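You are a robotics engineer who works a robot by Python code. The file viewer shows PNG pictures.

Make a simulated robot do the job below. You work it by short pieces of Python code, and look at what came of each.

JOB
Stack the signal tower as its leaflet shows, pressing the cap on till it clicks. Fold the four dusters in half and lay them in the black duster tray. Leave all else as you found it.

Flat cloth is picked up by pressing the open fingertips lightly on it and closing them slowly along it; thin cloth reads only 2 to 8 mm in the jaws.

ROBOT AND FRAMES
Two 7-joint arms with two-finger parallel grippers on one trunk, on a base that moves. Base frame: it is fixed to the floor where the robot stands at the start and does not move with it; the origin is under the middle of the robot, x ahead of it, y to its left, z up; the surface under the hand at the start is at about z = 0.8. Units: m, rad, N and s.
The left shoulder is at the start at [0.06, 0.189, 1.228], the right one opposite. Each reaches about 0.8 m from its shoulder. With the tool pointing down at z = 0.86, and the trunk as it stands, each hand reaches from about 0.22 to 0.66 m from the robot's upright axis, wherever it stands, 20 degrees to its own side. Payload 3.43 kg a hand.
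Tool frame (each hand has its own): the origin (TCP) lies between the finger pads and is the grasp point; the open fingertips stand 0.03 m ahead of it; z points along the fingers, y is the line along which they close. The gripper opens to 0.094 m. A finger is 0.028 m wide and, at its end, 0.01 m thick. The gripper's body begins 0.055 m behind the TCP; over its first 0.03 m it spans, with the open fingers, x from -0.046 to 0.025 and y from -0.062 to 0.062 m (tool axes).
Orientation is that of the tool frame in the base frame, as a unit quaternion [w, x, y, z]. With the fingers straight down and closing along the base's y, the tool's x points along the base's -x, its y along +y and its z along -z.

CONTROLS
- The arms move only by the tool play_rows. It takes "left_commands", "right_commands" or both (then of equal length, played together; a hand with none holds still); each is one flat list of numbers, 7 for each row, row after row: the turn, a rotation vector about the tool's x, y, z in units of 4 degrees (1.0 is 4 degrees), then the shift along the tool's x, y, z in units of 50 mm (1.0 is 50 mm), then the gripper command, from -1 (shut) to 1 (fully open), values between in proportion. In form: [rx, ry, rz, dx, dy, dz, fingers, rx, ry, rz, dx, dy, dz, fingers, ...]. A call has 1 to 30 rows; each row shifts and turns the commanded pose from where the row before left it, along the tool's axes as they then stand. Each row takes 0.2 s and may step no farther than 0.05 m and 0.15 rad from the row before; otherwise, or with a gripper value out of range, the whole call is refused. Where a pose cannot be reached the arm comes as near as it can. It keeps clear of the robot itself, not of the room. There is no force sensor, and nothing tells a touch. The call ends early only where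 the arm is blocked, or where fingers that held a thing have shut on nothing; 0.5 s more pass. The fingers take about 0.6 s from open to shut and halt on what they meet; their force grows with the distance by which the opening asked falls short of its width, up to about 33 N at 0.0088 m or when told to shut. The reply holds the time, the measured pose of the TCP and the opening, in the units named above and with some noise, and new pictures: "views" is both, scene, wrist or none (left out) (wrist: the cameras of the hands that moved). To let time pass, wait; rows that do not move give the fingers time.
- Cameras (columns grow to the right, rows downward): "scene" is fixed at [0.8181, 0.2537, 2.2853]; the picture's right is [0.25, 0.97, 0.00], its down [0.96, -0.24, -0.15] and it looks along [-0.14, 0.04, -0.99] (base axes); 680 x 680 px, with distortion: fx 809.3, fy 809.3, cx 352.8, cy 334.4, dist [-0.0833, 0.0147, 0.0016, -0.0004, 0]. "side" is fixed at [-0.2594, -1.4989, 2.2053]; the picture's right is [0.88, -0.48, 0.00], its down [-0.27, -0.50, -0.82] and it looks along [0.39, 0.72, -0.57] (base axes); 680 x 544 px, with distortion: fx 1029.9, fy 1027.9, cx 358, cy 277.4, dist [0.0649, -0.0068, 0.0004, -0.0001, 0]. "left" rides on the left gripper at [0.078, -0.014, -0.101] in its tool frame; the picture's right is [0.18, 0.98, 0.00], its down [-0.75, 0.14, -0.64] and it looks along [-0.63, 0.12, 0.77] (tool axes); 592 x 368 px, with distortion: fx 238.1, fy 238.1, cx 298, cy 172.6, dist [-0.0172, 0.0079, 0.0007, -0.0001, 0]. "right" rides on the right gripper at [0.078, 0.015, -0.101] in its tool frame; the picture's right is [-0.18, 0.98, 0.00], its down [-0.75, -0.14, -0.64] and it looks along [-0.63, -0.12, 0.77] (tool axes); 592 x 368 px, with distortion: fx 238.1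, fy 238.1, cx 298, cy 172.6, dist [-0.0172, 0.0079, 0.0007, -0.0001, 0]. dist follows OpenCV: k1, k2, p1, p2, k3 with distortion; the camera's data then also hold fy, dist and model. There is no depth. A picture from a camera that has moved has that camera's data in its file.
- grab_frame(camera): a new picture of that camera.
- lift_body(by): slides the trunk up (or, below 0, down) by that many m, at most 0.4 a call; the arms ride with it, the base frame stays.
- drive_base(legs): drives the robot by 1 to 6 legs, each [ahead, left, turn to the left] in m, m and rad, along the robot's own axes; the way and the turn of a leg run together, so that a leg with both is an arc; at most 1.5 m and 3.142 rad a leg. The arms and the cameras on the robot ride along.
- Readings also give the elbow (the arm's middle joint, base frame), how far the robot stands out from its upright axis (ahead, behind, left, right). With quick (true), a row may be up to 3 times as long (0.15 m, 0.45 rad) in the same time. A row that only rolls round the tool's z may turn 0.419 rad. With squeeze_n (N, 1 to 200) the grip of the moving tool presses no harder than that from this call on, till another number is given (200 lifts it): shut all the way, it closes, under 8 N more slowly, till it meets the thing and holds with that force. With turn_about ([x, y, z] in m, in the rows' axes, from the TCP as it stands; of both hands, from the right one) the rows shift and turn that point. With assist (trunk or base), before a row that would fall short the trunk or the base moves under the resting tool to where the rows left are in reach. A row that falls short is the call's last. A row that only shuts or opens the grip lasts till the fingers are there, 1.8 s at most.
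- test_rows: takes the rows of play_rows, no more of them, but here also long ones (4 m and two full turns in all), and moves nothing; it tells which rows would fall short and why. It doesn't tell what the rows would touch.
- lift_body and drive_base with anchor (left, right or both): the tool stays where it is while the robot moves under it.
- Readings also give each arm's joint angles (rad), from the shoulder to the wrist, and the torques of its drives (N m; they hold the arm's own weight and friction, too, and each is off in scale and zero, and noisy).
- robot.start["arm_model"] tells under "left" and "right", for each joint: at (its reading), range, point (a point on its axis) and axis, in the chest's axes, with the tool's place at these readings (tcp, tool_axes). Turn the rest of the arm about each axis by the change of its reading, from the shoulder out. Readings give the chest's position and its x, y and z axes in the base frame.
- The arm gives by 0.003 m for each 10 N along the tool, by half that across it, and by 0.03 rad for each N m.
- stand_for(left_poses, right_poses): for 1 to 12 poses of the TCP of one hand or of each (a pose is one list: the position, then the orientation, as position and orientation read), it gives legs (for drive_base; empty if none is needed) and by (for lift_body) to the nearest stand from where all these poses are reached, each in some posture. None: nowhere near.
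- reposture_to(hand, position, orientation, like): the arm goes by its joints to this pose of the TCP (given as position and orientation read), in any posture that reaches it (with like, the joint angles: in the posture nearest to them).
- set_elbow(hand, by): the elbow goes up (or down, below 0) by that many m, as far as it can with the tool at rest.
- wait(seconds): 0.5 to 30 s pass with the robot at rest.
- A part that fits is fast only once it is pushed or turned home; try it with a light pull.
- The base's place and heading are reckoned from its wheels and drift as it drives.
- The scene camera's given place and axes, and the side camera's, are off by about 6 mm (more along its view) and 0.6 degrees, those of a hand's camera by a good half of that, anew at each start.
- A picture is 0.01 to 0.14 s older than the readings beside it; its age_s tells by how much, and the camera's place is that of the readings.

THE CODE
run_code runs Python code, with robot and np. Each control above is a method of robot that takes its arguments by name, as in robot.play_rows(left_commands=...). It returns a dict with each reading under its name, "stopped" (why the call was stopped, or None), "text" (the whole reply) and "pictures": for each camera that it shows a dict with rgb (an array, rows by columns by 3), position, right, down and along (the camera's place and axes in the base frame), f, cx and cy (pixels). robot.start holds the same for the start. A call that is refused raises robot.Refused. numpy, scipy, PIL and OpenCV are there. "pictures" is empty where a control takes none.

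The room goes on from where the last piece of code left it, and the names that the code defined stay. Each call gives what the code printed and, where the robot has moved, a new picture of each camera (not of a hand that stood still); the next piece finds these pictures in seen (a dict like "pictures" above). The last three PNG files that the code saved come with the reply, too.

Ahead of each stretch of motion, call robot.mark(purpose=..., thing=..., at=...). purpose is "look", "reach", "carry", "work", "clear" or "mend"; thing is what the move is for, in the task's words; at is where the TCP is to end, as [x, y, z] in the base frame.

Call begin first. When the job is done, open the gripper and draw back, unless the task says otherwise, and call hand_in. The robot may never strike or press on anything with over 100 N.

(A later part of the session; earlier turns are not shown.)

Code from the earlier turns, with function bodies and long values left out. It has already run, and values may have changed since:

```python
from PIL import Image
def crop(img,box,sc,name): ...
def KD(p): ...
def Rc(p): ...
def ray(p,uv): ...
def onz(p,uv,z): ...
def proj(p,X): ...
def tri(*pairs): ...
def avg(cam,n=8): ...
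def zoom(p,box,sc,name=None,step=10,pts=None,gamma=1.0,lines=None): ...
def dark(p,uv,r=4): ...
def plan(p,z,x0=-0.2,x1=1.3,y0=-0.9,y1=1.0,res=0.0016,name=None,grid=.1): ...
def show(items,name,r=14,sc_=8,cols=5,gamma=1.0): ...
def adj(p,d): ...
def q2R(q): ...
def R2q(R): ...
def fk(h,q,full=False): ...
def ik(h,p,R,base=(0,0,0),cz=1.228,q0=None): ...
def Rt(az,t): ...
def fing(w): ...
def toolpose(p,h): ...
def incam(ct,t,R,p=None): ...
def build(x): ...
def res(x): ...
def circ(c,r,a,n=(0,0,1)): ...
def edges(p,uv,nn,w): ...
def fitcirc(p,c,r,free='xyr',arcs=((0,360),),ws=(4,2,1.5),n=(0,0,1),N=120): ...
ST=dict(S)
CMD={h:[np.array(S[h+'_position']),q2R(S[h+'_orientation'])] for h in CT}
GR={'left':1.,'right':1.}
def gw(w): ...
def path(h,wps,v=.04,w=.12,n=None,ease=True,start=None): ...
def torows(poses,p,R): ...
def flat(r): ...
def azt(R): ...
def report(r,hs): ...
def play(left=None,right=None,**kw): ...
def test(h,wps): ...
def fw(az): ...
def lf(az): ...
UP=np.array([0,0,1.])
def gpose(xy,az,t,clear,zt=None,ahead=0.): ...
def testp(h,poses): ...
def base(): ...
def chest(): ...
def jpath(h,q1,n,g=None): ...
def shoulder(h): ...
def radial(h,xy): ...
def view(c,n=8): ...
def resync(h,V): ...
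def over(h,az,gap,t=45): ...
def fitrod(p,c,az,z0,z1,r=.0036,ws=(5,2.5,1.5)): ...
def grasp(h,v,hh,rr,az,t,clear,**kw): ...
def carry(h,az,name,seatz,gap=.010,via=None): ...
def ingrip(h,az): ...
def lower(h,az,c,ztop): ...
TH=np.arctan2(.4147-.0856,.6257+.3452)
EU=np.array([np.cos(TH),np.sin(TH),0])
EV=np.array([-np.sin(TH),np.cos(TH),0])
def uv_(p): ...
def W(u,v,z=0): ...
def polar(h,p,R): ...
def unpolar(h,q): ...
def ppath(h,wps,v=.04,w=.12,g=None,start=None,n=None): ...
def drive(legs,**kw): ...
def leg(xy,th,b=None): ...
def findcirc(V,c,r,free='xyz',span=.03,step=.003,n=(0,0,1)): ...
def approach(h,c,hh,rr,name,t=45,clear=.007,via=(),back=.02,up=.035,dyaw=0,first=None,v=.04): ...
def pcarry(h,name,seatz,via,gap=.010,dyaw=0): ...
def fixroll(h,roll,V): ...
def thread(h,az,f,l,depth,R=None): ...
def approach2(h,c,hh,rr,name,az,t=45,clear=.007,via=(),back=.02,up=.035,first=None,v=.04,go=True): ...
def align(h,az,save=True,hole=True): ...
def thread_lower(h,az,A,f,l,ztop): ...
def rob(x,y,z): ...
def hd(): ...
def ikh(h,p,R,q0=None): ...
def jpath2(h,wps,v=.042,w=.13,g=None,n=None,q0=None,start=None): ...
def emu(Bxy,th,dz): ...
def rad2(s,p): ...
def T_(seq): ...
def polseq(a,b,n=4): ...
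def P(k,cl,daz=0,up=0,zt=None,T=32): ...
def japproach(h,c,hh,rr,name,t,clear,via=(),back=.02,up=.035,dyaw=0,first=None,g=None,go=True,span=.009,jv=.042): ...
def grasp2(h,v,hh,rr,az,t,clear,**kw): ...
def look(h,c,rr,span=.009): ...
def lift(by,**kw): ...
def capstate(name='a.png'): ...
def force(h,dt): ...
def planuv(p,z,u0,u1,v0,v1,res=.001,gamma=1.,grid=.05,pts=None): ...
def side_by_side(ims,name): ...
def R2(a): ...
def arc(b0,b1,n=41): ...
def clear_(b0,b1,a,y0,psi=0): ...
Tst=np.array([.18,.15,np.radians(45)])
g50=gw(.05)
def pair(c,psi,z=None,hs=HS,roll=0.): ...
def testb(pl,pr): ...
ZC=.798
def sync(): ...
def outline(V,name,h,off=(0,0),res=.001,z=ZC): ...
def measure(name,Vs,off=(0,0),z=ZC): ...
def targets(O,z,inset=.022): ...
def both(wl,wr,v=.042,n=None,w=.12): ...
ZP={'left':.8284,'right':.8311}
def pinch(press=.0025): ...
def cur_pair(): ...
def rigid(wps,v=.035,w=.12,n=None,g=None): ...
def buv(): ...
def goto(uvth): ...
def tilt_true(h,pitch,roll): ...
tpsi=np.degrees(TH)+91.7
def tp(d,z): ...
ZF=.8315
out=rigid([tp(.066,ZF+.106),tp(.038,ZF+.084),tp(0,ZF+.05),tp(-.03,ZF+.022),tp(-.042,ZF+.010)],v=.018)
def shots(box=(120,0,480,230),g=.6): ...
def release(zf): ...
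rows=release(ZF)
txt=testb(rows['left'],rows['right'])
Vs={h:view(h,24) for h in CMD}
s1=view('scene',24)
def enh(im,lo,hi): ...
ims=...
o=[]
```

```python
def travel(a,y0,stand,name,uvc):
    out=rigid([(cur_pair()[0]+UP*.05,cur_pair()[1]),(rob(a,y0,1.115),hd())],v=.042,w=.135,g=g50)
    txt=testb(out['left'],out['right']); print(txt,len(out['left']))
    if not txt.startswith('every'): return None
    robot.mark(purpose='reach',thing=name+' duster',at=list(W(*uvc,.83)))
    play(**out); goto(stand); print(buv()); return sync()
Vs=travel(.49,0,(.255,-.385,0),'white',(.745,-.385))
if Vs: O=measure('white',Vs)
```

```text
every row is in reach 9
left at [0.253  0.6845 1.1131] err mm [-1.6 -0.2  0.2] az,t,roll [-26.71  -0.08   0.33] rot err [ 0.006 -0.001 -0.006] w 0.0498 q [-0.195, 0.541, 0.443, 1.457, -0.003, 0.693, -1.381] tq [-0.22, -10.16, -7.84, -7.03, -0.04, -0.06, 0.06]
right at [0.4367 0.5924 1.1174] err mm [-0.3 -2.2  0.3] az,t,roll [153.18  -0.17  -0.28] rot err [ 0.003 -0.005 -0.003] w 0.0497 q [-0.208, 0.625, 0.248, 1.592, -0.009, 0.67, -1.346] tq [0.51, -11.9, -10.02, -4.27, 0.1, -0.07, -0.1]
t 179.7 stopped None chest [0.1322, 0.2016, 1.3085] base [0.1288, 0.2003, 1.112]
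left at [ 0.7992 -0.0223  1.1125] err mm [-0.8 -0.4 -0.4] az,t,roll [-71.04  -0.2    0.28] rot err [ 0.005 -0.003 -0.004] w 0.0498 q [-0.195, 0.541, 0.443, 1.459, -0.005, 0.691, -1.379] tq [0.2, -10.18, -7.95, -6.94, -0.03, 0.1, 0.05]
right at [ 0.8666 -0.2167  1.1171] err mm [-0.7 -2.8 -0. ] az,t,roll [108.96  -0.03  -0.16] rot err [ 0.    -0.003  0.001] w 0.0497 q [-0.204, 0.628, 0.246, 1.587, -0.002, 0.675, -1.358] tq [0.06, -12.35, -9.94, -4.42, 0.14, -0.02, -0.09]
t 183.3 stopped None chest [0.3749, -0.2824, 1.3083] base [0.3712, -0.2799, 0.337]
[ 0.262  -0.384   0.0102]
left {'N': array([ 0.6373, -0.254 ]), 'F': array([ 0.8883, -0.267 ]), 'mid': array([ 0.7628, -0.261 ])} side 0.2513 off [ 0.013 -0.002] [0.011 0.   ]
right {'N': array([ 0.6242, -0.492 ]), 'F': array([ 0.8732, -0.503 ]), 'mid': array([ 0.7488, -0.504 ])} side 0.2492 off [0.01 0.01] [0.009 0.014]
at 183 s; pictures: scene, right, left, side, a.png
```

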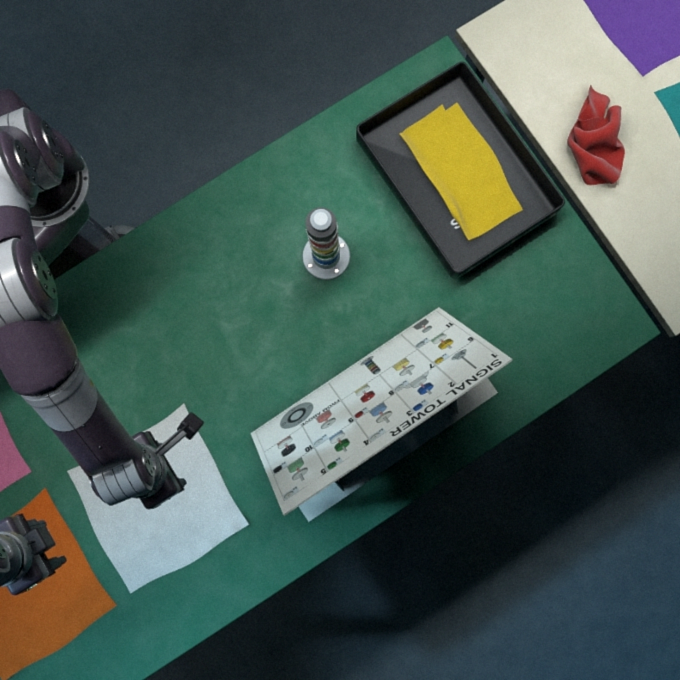

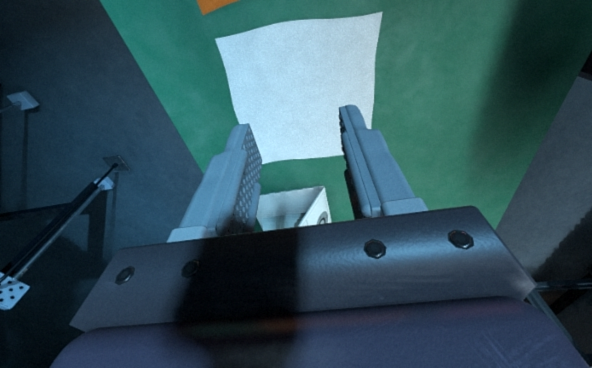

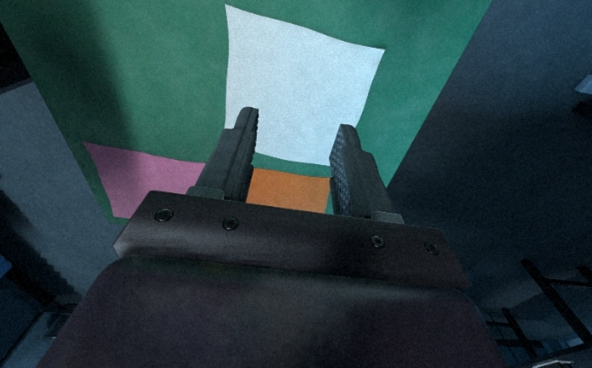

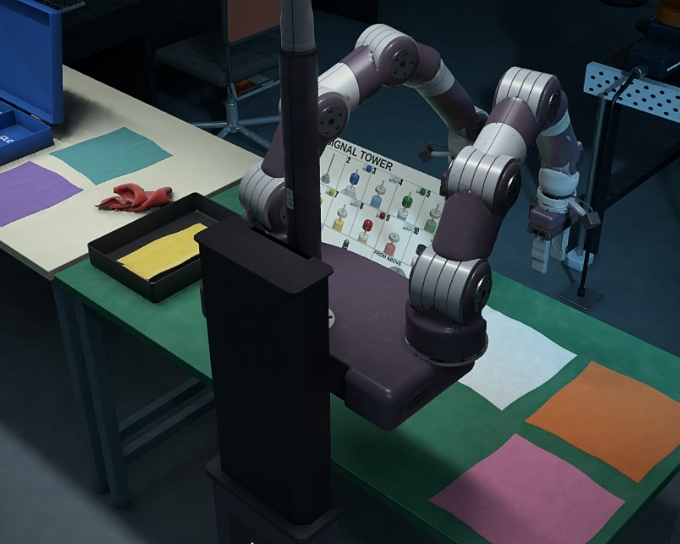

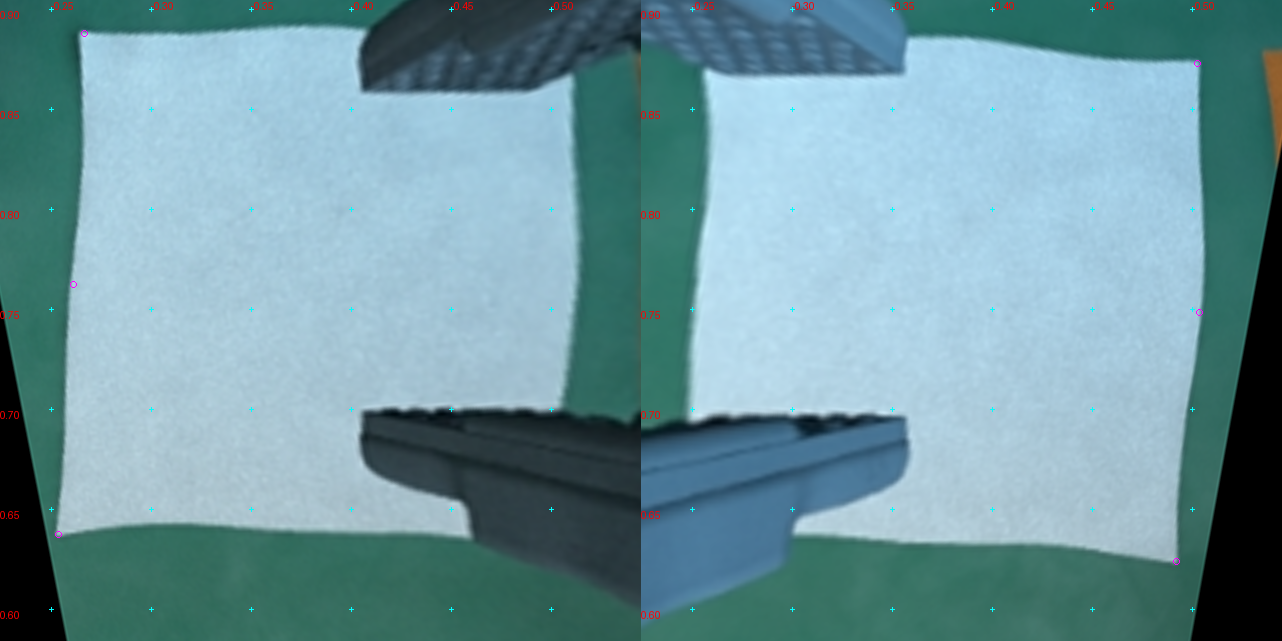

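```python
def prepinch(name,O,off):
    T,psi=targets(O,.868); T={h:(T[h][0]+EU*.003,T[h][1]) for h in T}
    pl,pr=both([T['left']],[T['right']]); txt=testb(pl+[(T['left'][0]-UP*.045,T['left'][1],g50)],pr+[(T['right'][0]-UP*.045,T['right'][1],g50)]); print(txt)
    if not txt.startswith('every'): return None,None
    play(left=pl,right=pr); Vs={h:view(h,10) for h in CMD}; O=measure(name,Vs,off)
    for h in CMD: print(h,uv_(Vs[h]['t']),Vs[h]['t'][2],azt(Vs[h]['R'])); CMD[h][0]=Vs[h]['t'].copy()
    return Vs,O
Vs,O=prepinch('white',O,(.011,.004))
```

```text
every row is in reach
left at [ 0.8162 -0.0194  0.8668] err mm [ 0.1  2.8 -1.2] az,t,roll [-73.9   -0.28   0.37] rot err [ 0.006 -0.005  0.002] w 0.0498 q [-0.199, 1.251, 0.457, 0.99, -0.012, 0.438, -1.417] tq [0.17, -12.74, -6.93, -5.1, 0.0, -0.06, 0.03]
right at [ 0.8668 -0.2155  0.8682] err mm [ 0.1 -0.3  0.2] az,t,roll [106.1   -0.02  -0.16] rot err [ 0.    -0.003  0.002] w 0.0497 q [-0.204, 1.262, 0.346, 1.182, -0.003, 0.347, -1.307] tq [0.27, -15.14, -8.68, -2.33, 0.08, -0.2, -0.06]
t 185.2 stopped None chest [0.3754, -0.2814, 1.3084] base [0.3712, -0.2799, 0.339]
left {'N': array([ 0.6362, -0.253 ]), 'F': array([ 0.8022, -0.266 ]), 'mid': array([ 0.7192, -0.257 ])} side 0.1665 off [ 0.012 -0.001] [-0.075  0.001]
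right {'N': array([ 0.6263, -0.493 ]), 'F': array([ 0.8742, -0.504 ]), 'mid': array([ 0.7503, -0.505 ])} side 0.2482 off [0.012 0.009] [0.01  0.013]
left [ 0.767 -0.282] 0.8675973864785427 (-73.88, -0.12, 0.22)
right [ 0.751 -0.481] 0.8677456829206055 (106.1, 0.01, -0.12)
at 185 s; pictures: scene, right, left, side, a.png
```

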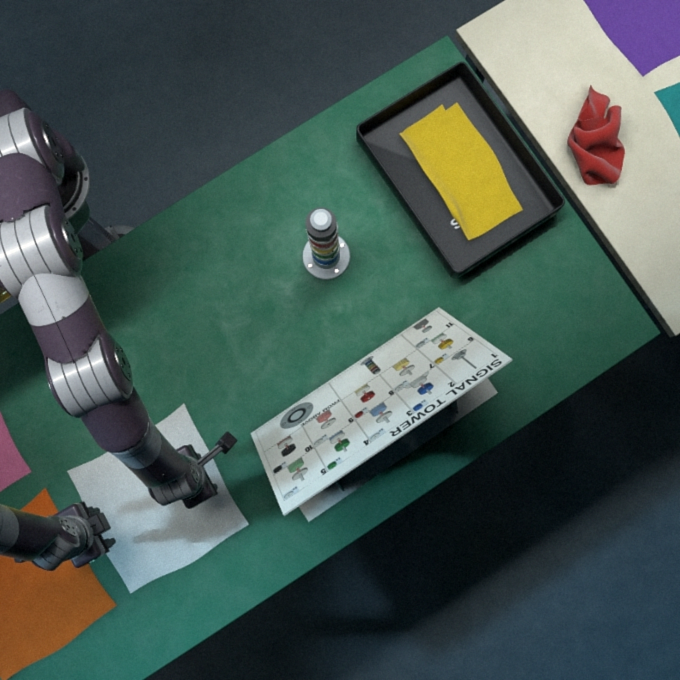

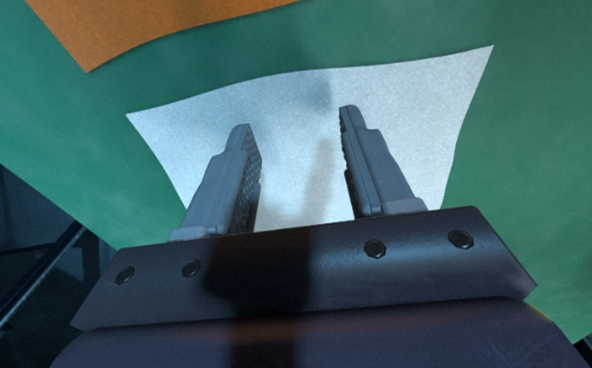

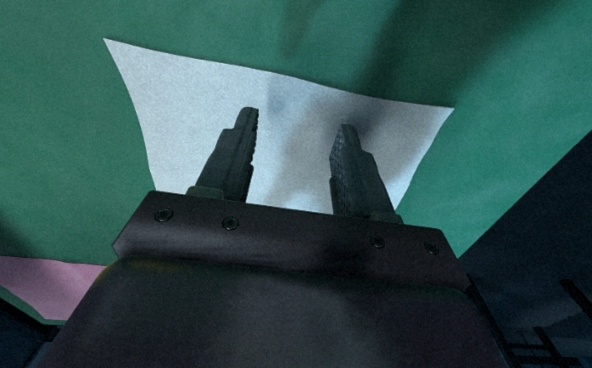

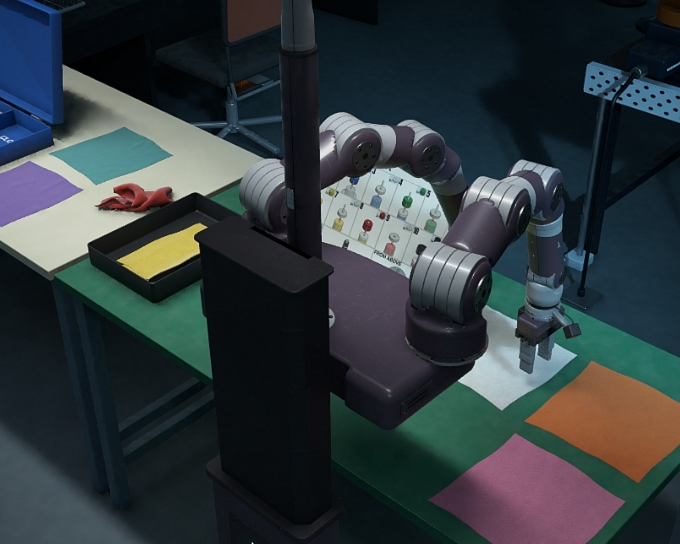

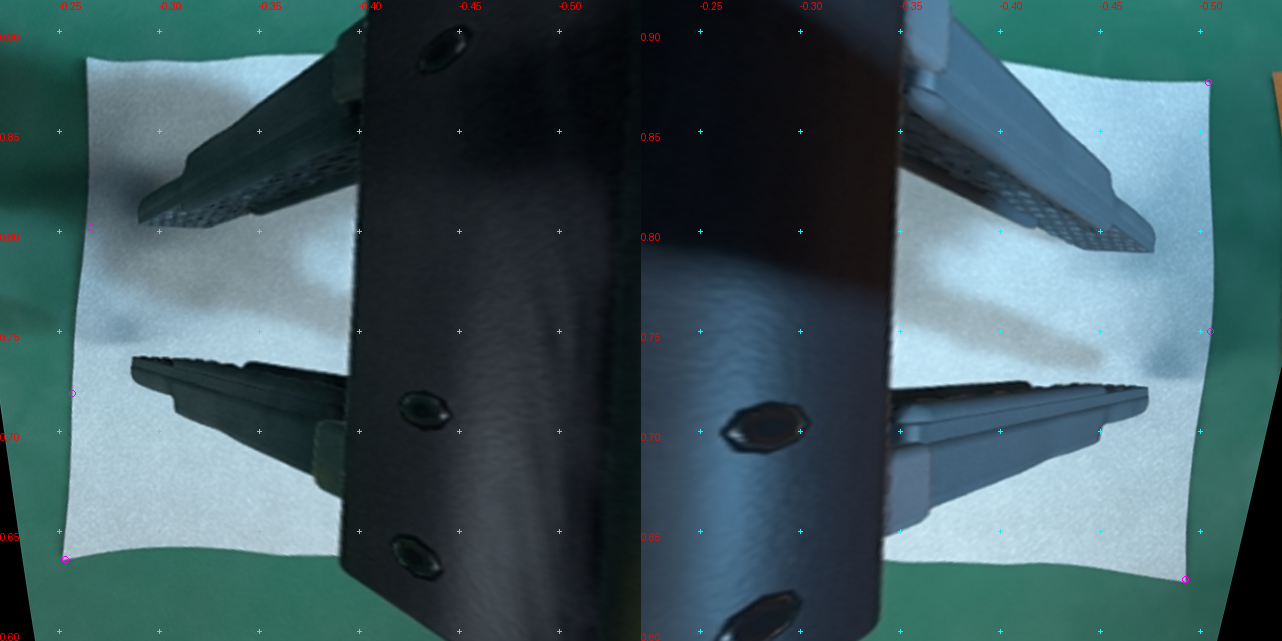

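```python
O['left']['F']=np.array([.8865,-.264]); O['left']['mid']=np.array([.7614,-.261])
def touch_pinch(name,O,zc,bias=.005,press=.0028):
    tq={h:np.array(ST[h+'_joint torques']) for h in CMD}
    T,psi=targets(O,0.); T={h:(T[h][0]+EU*bias+UP*(zc[h]-press),CMD[h][1]) for h in T}
    robot.mark(purpose='work',thing=name+' duster',at=list(T['right'][0]))
    play(**{h:[(T[h][0]+UP*z,T[h][1],g50) for z in(.028,.015,.007,.003,0)] for h in T})
    Vs={h:view(h,5) for h in CMD}; ok=True
    for h in CMD:
        e=Vs[h]['t'][2]-CMD[h][0][2]; print(h,'pressed in mm',round(e*1e3,1),'force',round(force(h,np.array(ST[h+'_joint torques'])-tq[h])[1],1))
        if e<.001: ok=False
        ZP[h]=Vs[h]['t'][2]
    if not ok: print('NO CONTACT'); return None
    rows={}
    ws=list(np.linspace(.046,.014,9))+[0.]
    for h in CMD:
        p=CMD[h][0].copy(); z0=p[2]; z1=ZP[h]-.0028
        rows[h]=[(np.r_[p[:2],z1+.0003-.00003*min(i,8)*1.2],CMD[h][1],gw(w)) for i,w in enumerate(ws)]
    play(**rows)
    Vs={h:view(h,6) for h in CMD}; c=cur_pair()[0]; u,v=uv_(c)
    side_by_side([planuv(Vs[h],ZC,u-.14,u+.14,v+(-.0 if h=='left' else -.15),v+(.15 if h=='left' else 0),res=.0003,grid=.02) for h in('left','right')],'a.png')
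    for h in CMD: print(h,np.round([Vs[h]['t']@EU,Vs[h]['t']@EV],4))
    return Vs
Vs=touch_pinch('white',O,{'left':.8272,'right':.8308})
```

```text
left at [ 0.8164 -0.0205  0.8277] err mm [-0.3  1.5  3.3] az,t,roll [-73.9   -0.32   0.05] rot err [0.006 0.001 0.002] w 0.0501 q [-0.201, 1.415, 0.405, 0.862, -0.014, 0.457, -1.414] tq [0.39, -9.62, -5.46, -4.53, 0.0, -0.56, 0.0]
right at [ 0.8718 -0.2157  0.8307] err mm [ 1.5 -0.7  2.7] az,t,roll [106.1    0.05  -0.25] rot err [ 0.002 -0.004  0.002] w 0.0496 q [-0.197, 1.414, 0.309, 1.045, -0.002, 0.367, -1.316] tq [0.56, -12.24, -7.07, -1.85, 0.09, 0.08, -0.11]
t 186.4 stopped None chest [0.3737, -0.2821, 1.3088] base [0.3711, -0.2799, 0.339]
left pressed in mm 4.0 force -6.1
right pressed in mm 2.0 force -6.1
left at [ 0.819  -0.0207  0.8284] err mm [2.3 1.3 2.8] az,t,roll [-73.74  -0.09   0.5 ] rot err [ 0.004 -0.008  0.005] w 0.0056 q [-0.201, 1.414, 0.405, 0.862, -0.007, 0.452, -1.419] tq [0.44, -9.69, -4.29, -2.4, -0.08, 0.51, 0.02]
right at [ 0.8726 -0.2151  0.8305] err mm [ 2.3 -0.1  3.2] az,t,roll [105.94  -0.02  -0.16] rot err [ 0.    -0.003 -0.001] w 0.0022 q [-0.199, 1.414, 0.307, 1.042, -0.005, 0.372, -1.307] tq [0.85, -12.79, -7.4, -1.98, 0.01, -0.07, -0.01]
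t 195.4 stopped None chest [0.3745, -0.2815, 1.3086] base [0.3712, -0.2799, 0.339]
left [ 0.7695 -0.2836]
right [ 0.757  -0.4823]
at 195 s; pictures: scene, right, left, side, a.png
```

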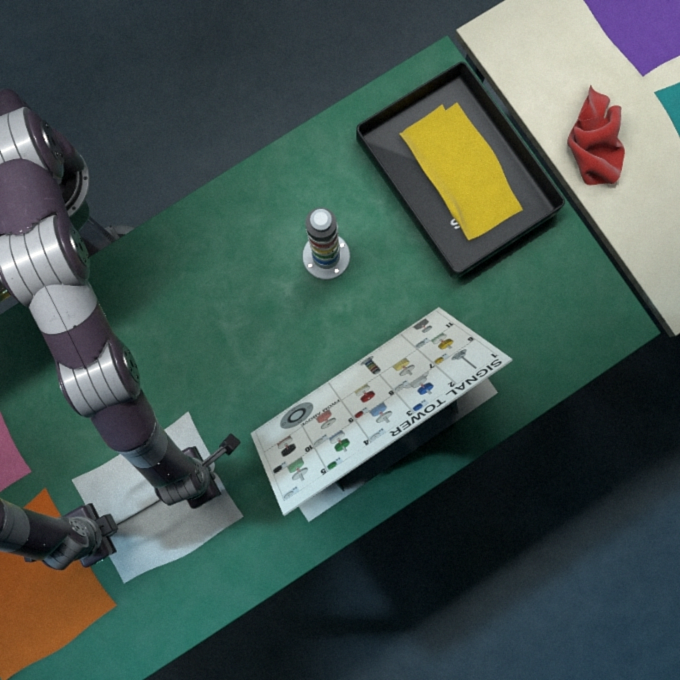

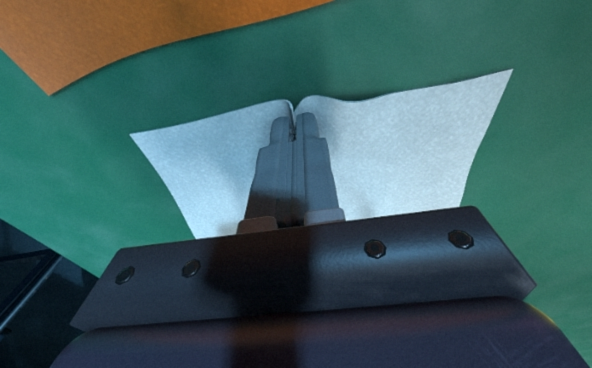

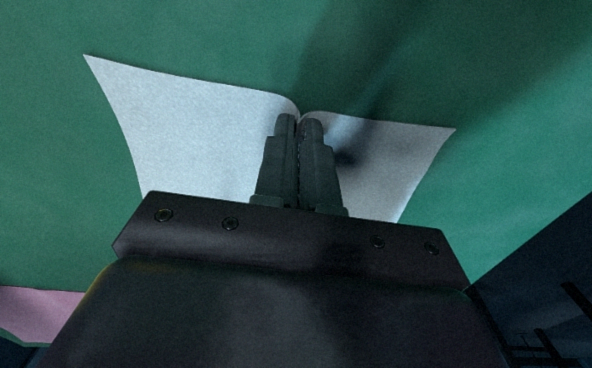

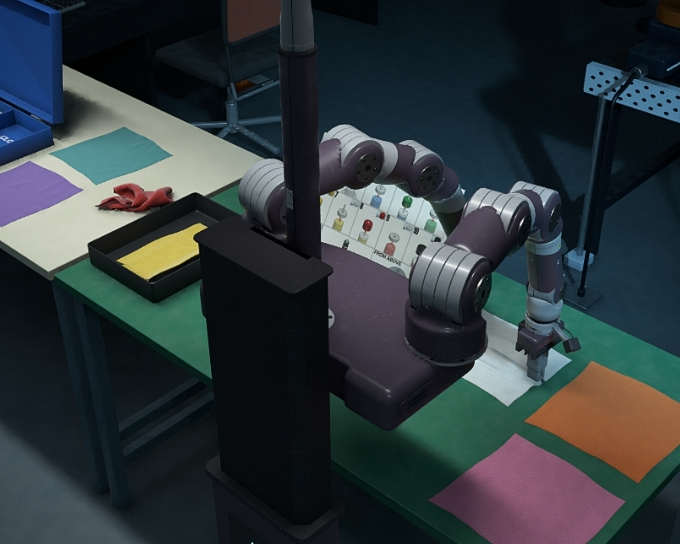

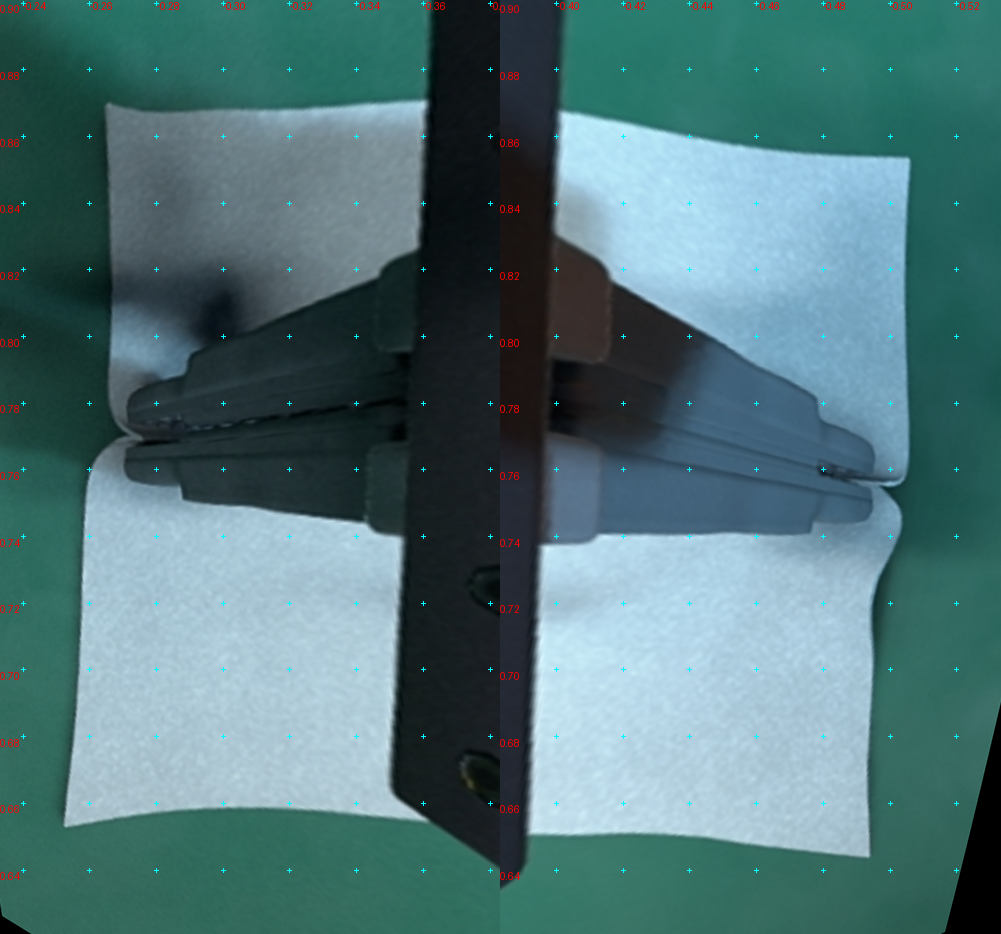

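```python
def lift_carry(name,a,y0,drift,Tgo):
    b=buv()-np.r_[drift,0]; cl,end=clear_(b,Tst,a,y0); print('clearances',cl,end)
    if cl[0]<.04 or cl[1]<.04: return None
    c0,psi0=cur_pair(); out=rigid([(c0+UP*.095,psi0),(rob(a,y0,1.03),hd())],v=.03)
    txt=testb(out['left'],out['right']); print(txt,len(out['left']))
    if not txt.startswith('every'): return None
    play(**out)
    if min(ST['left_gripper_width'],ST['right_gripper_width'])<.0012: print('LOST?'); return None
    zoom(view('side',2),(380,200,660,480),3,'b.png',20,gamma=.7)
    robot.mark(purpose='carry',thing=name+' duster',at=list(W(.62,.37,.845)))
    goto(Tgo); print(buv()); Vs=sync()
    for h in CMD: print(h,uv_(Vs[h]['t']),Vs[h]['t'][2],azt(Vs[h]['R']))
    side_by_side([planuv(Vs[h],.853,.32,.74,.24,.60,res=.0006,gamma=.5) for h in('left','right')],'a.png'); return Vs
Vs=lift_carry('white',.425,-.02,(.011,.004),Tst)
```

```text
clearances [0.062 0.058 0.106] [0.495 0.436]
every row is in reach 9
left at [ 0.7435 -0.0627  1.0286] err mm [-1.9  0.3 -0.6] az,t,roll [-70.37   0.03   0.16] rot err [ 0.    -0.003 -0.004] w 0.0025 q [-0.283, 0.548, 0.627, 1.587, -0.003, 0.374, -1.281] tq [0.25, -9.6, -7.29, -4.95, 0.02, 0.2, 0.01]
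right at [ 0.8124 -0.2532  1.0312] err mm [ 0.4 -1.3  0.4] az,t,roll [109.79   0.03   0.16] rot err [-0.     0.003 -0.001] w 0.0022 q [-0.192, 0.621, 0.459, 1.73, -0.002, 0.332, -1.384] tq [1.0, -12.21, -8.64, -2.34, 0.1, -0.06, -0.14]
t 198.3 stopped None chest [0.3747, -0.2815, 1.3086] base [0.3712, -0.2799, 0.339]
left at [0.2592 0.6303 1.0289] err mm [-3.3 -2.4 -0.3] az,t,roll [-28.38  -0.22   0.42] rot err [ 0.008 -0.     0.001] w 0.0025 q [-0.286, 0.546, 0.628, 1.59, -0.017, 0.37, -1.257] tq [0.23, -10.03, -6.83, -4.29, 0.08, -0.03, 0.06]
right at [0.4365 0.5337 1.0313] err mm [-1.4 -2.3  0.5] az,t,roll [151.29  -0.14   0.08] rot err [-0.002 -0.001 -0.005] w 0.0022 q [-0.192, 0.621, 0.459, 1.73, -0.002, 0.332, -1.384] tq [0.36, -12.32, -8.59, -1.85, -0.1, -0.21, -0.1]
t 202.3 stopped None chest [0.128, 0.2223, 1.3085] base [0.1275, 0.2218, 1.067]
[0.192  0.169  0.7402]
left [0.448 0.512] 1.0297656559510697 (-28.36, -0.15, 0.35)
right [0.584 0.366] 1.0310035956428059 (151.33, 0.04, 0.2)
at 203 s; pictures: scene, right, left, side, b.png, a.png
```

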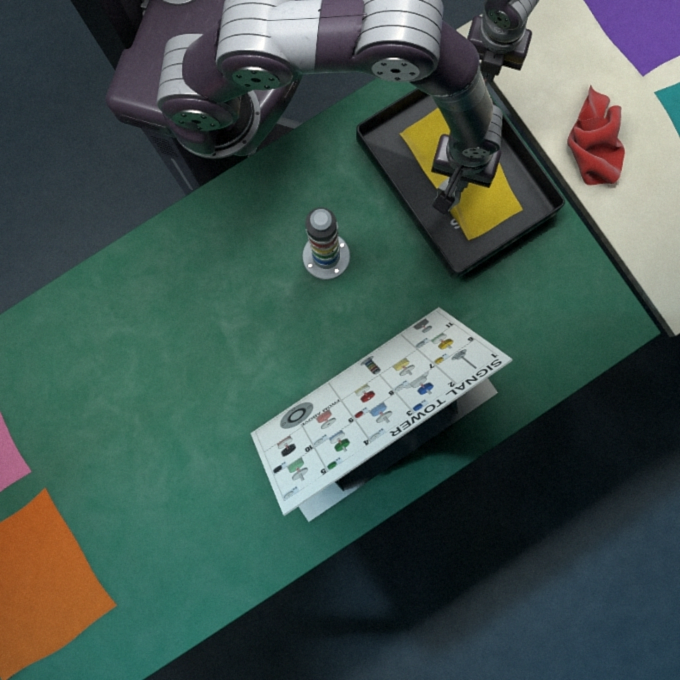

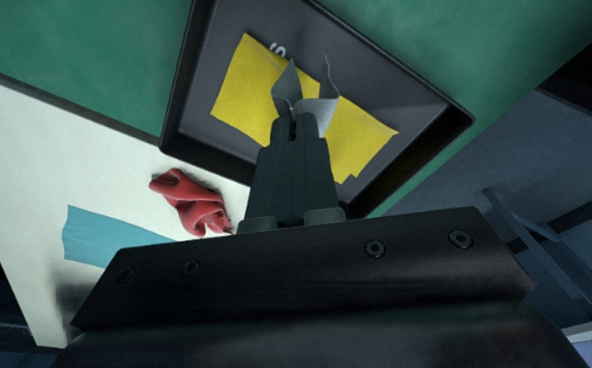

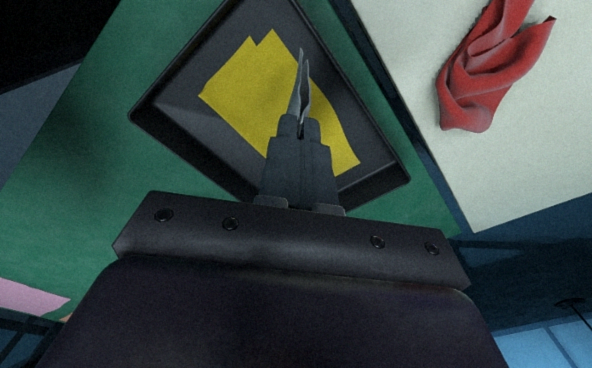

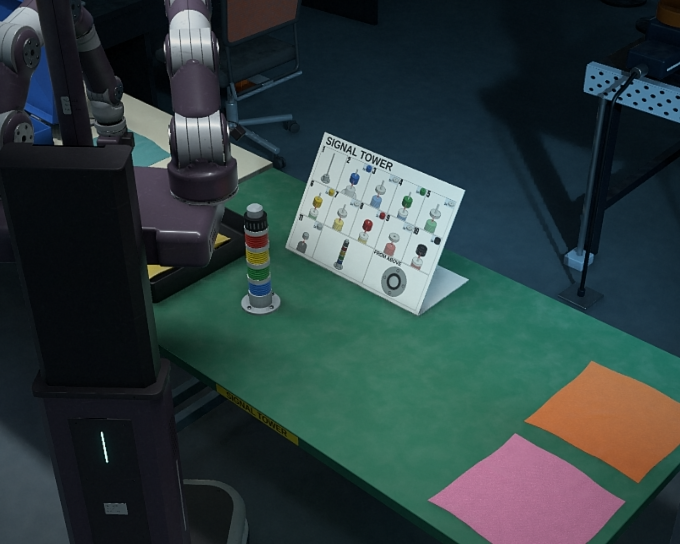

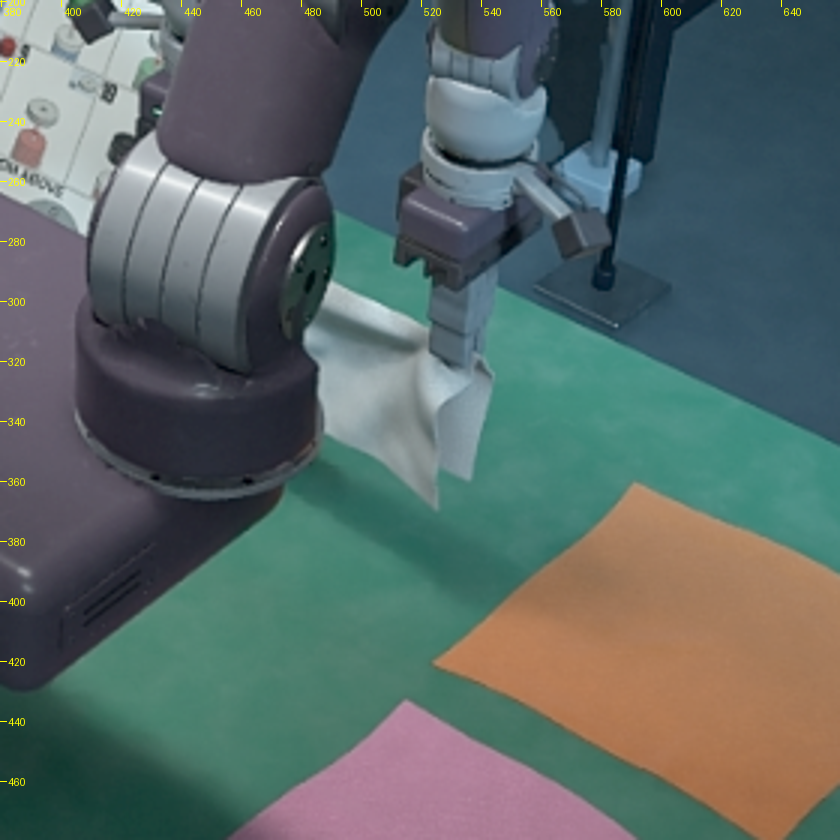

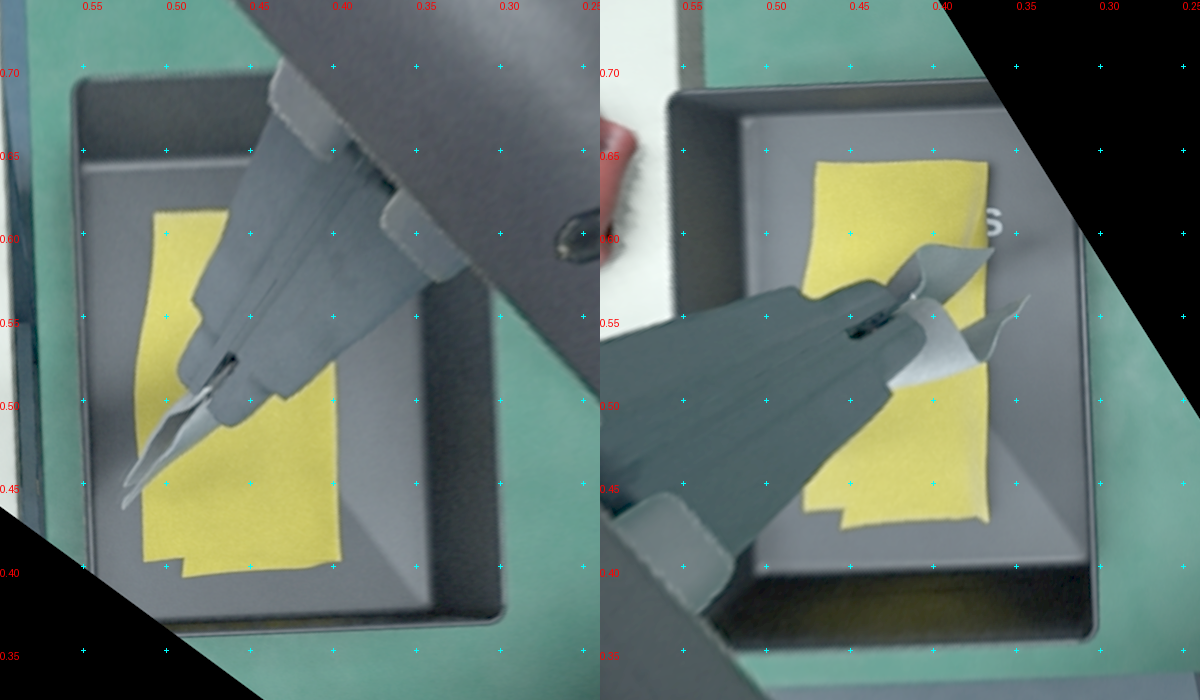

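```python
import inspect
print(CMD,GR)
print(cur_pair())
```

```text
{'left': [array([0.2604, 0.6289, 1.0298]), array([[-0.88 ,  0.475,  0.   ],
       [ 0.475,  0.88 ,  0.   ],
       [ 0.   ,  0.   , -1.   ]])], 'right': [array([0.4358, 0.534 , 1.031 ]), array([[ 0.8774, -0.4798,  0.    ],
       [-0.4798, -0.8774,  0.    ],
       [ 0.    ,  0.    , -1.    ]])]} {'left': -1.0, 'right': -1.0}
(array([0.3481, 0.5814, 1.0304]), 61.57925597751462)
at 203 s; pictures: none, as the robot has not moved
```

```python
TC=W(.525,.429); tpsi=np.degrees(TH)+92.3
out=rigid([tp(.078,1.015),tp(.084,.962)],v=.03,w=.11)
txt=testb(out['left'],out['right']); print(txt,len(out['left']))
if txt.startswith('every'):
    play(**out); Vs=shots()
    side_by_side([planuv(Vs[h],.81,.32,.74,.24,.60,res=.0006,gamma=.5) for h in('left','right')],'b.png')
```

```text
every row is in reach 11
left at [0.2356 0.6193 0.9609] err mm [-0.6  1.9 -0.5] az,t,roll [21.2   0.06  0.34] rot err [0.006 0.001 0.002] w 0.0025 q [-0.26, 0.679, 0.721, 1.539, -0.024, 0.195, -0.41] tq [0.22, -9.61, -6.38, -3.41, 0.08, 0.17, 0.08]
right at [0.4242 0.6898 0.9625] err mm [ 1.7  0.8 -0.1] az,t,roll [-159.49   -0.09    0.13] rot err [-0.002 -0.002 -0.005] w 0.0022 q [-0.311, 1.239, 0.19, 0.99, -0.005, 0.721, -2.122] tq [-0.42, -16.62, -10.78, -4.17, -0.03, -0.19, -0.03]
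t 206.1 stopped None chest [0.1285, 0.2222, 1.3085] base [0.1275, 0.2218, 1.067]
at 207 s; pictures: scene, right, left, side, a.png, b.png
```

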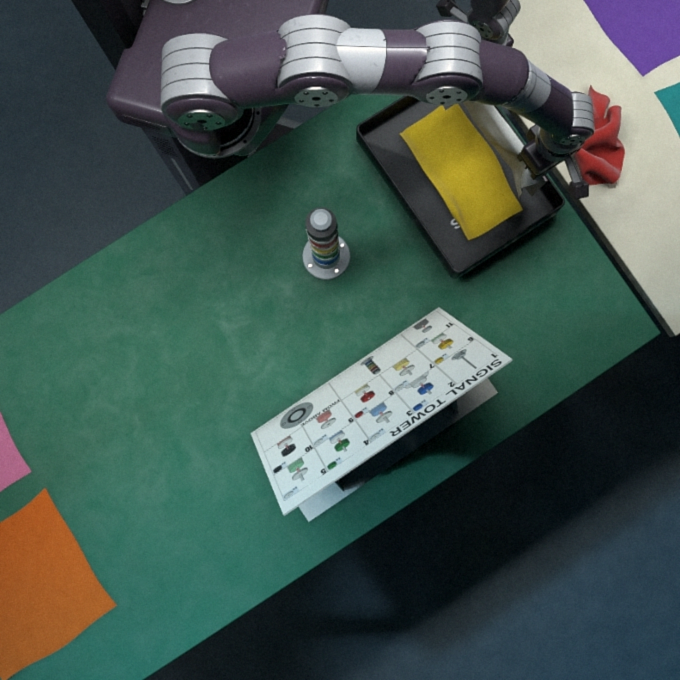

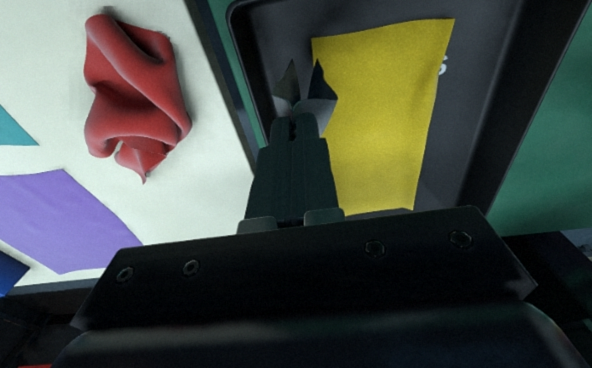

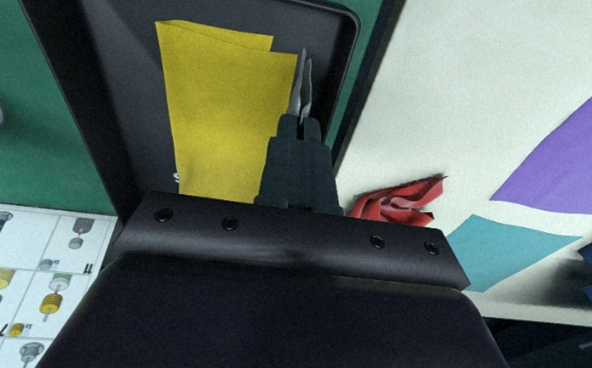

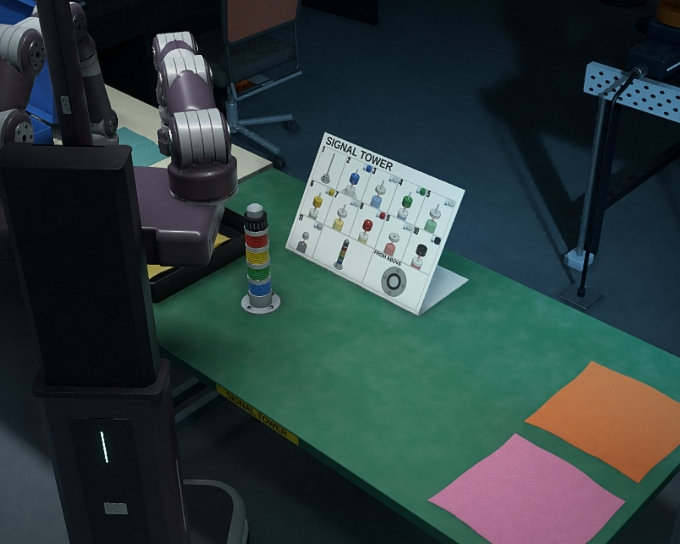

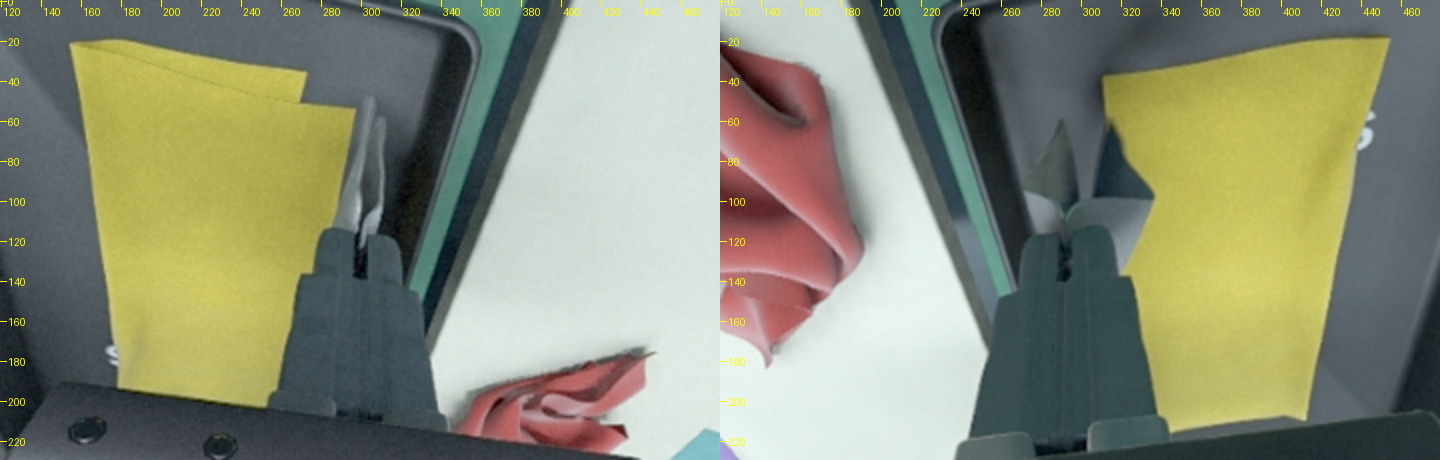

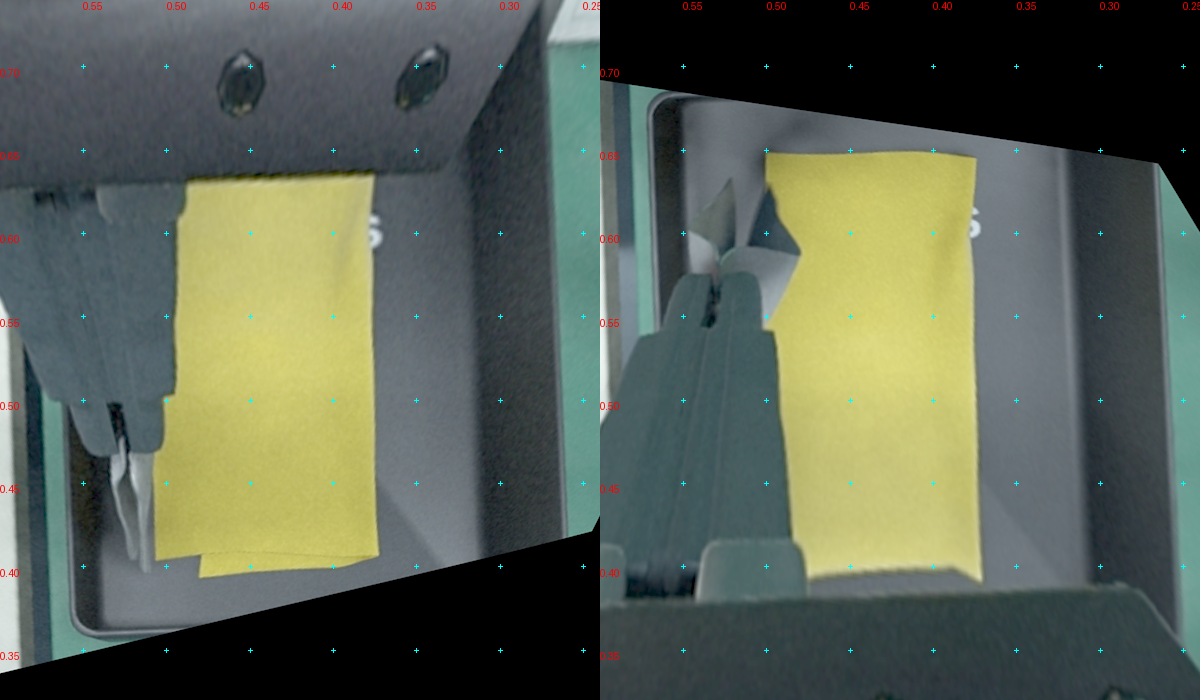

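```python
Z1=ZF+.004
out=rigid([tp(.066,Z1+.106),tp(.038,Z1+.084),tp(0,Z1+.05),tp(-.03,Z1+.022),tp(-.042,Z1+.010)],v=.018)
txt=testb(out['left'],out['right']); print(txt,len(out['left']))
if txt.startswith('every'):
    play(**out); Vs=shots((60,0,540,230))
    side_by_side([planuv(Vs[h],.808,.34,.72,.28,.58,res=.0006,gamma=.6) for h in('left','right')],'b.png')
```

```text
every row is in reach 11
left at [0.281  0.5027 0.8436] err mm [-0.4  2.9 -1.3] az,t,roll [21.2   0.06  0.34] rot err [0.006 0.001 0.002] w 0.0025 q [-0.621, 0.974, 0.895, 1.23, -0.141, 0.04, 0.068] tq [0.18, -9.85, -4.42, -1.96, 0.05, 0.23, 0.13]
right at [0.4696 0.5714 0.8461] err mm [ 1.9 -0.  -0. ] az,t,roll [-159.13    0.      0.  ] rot err [0.    0.    0.002] w 0.0022 q [-0.147, 1.274, 0.419, 1.157, -0.003, 0.291, -2.292] tq [-0.06, -14.19, -8.25, -2.49, 0.02, -0.09, -0.11]
t 210.0 stopped None chest [0.1292, 0.2212, 1.3084] base [0.1275, 0.2218, 1.067]
at 210 s; pictures: scene, right, left, side, a.png, b.png
```

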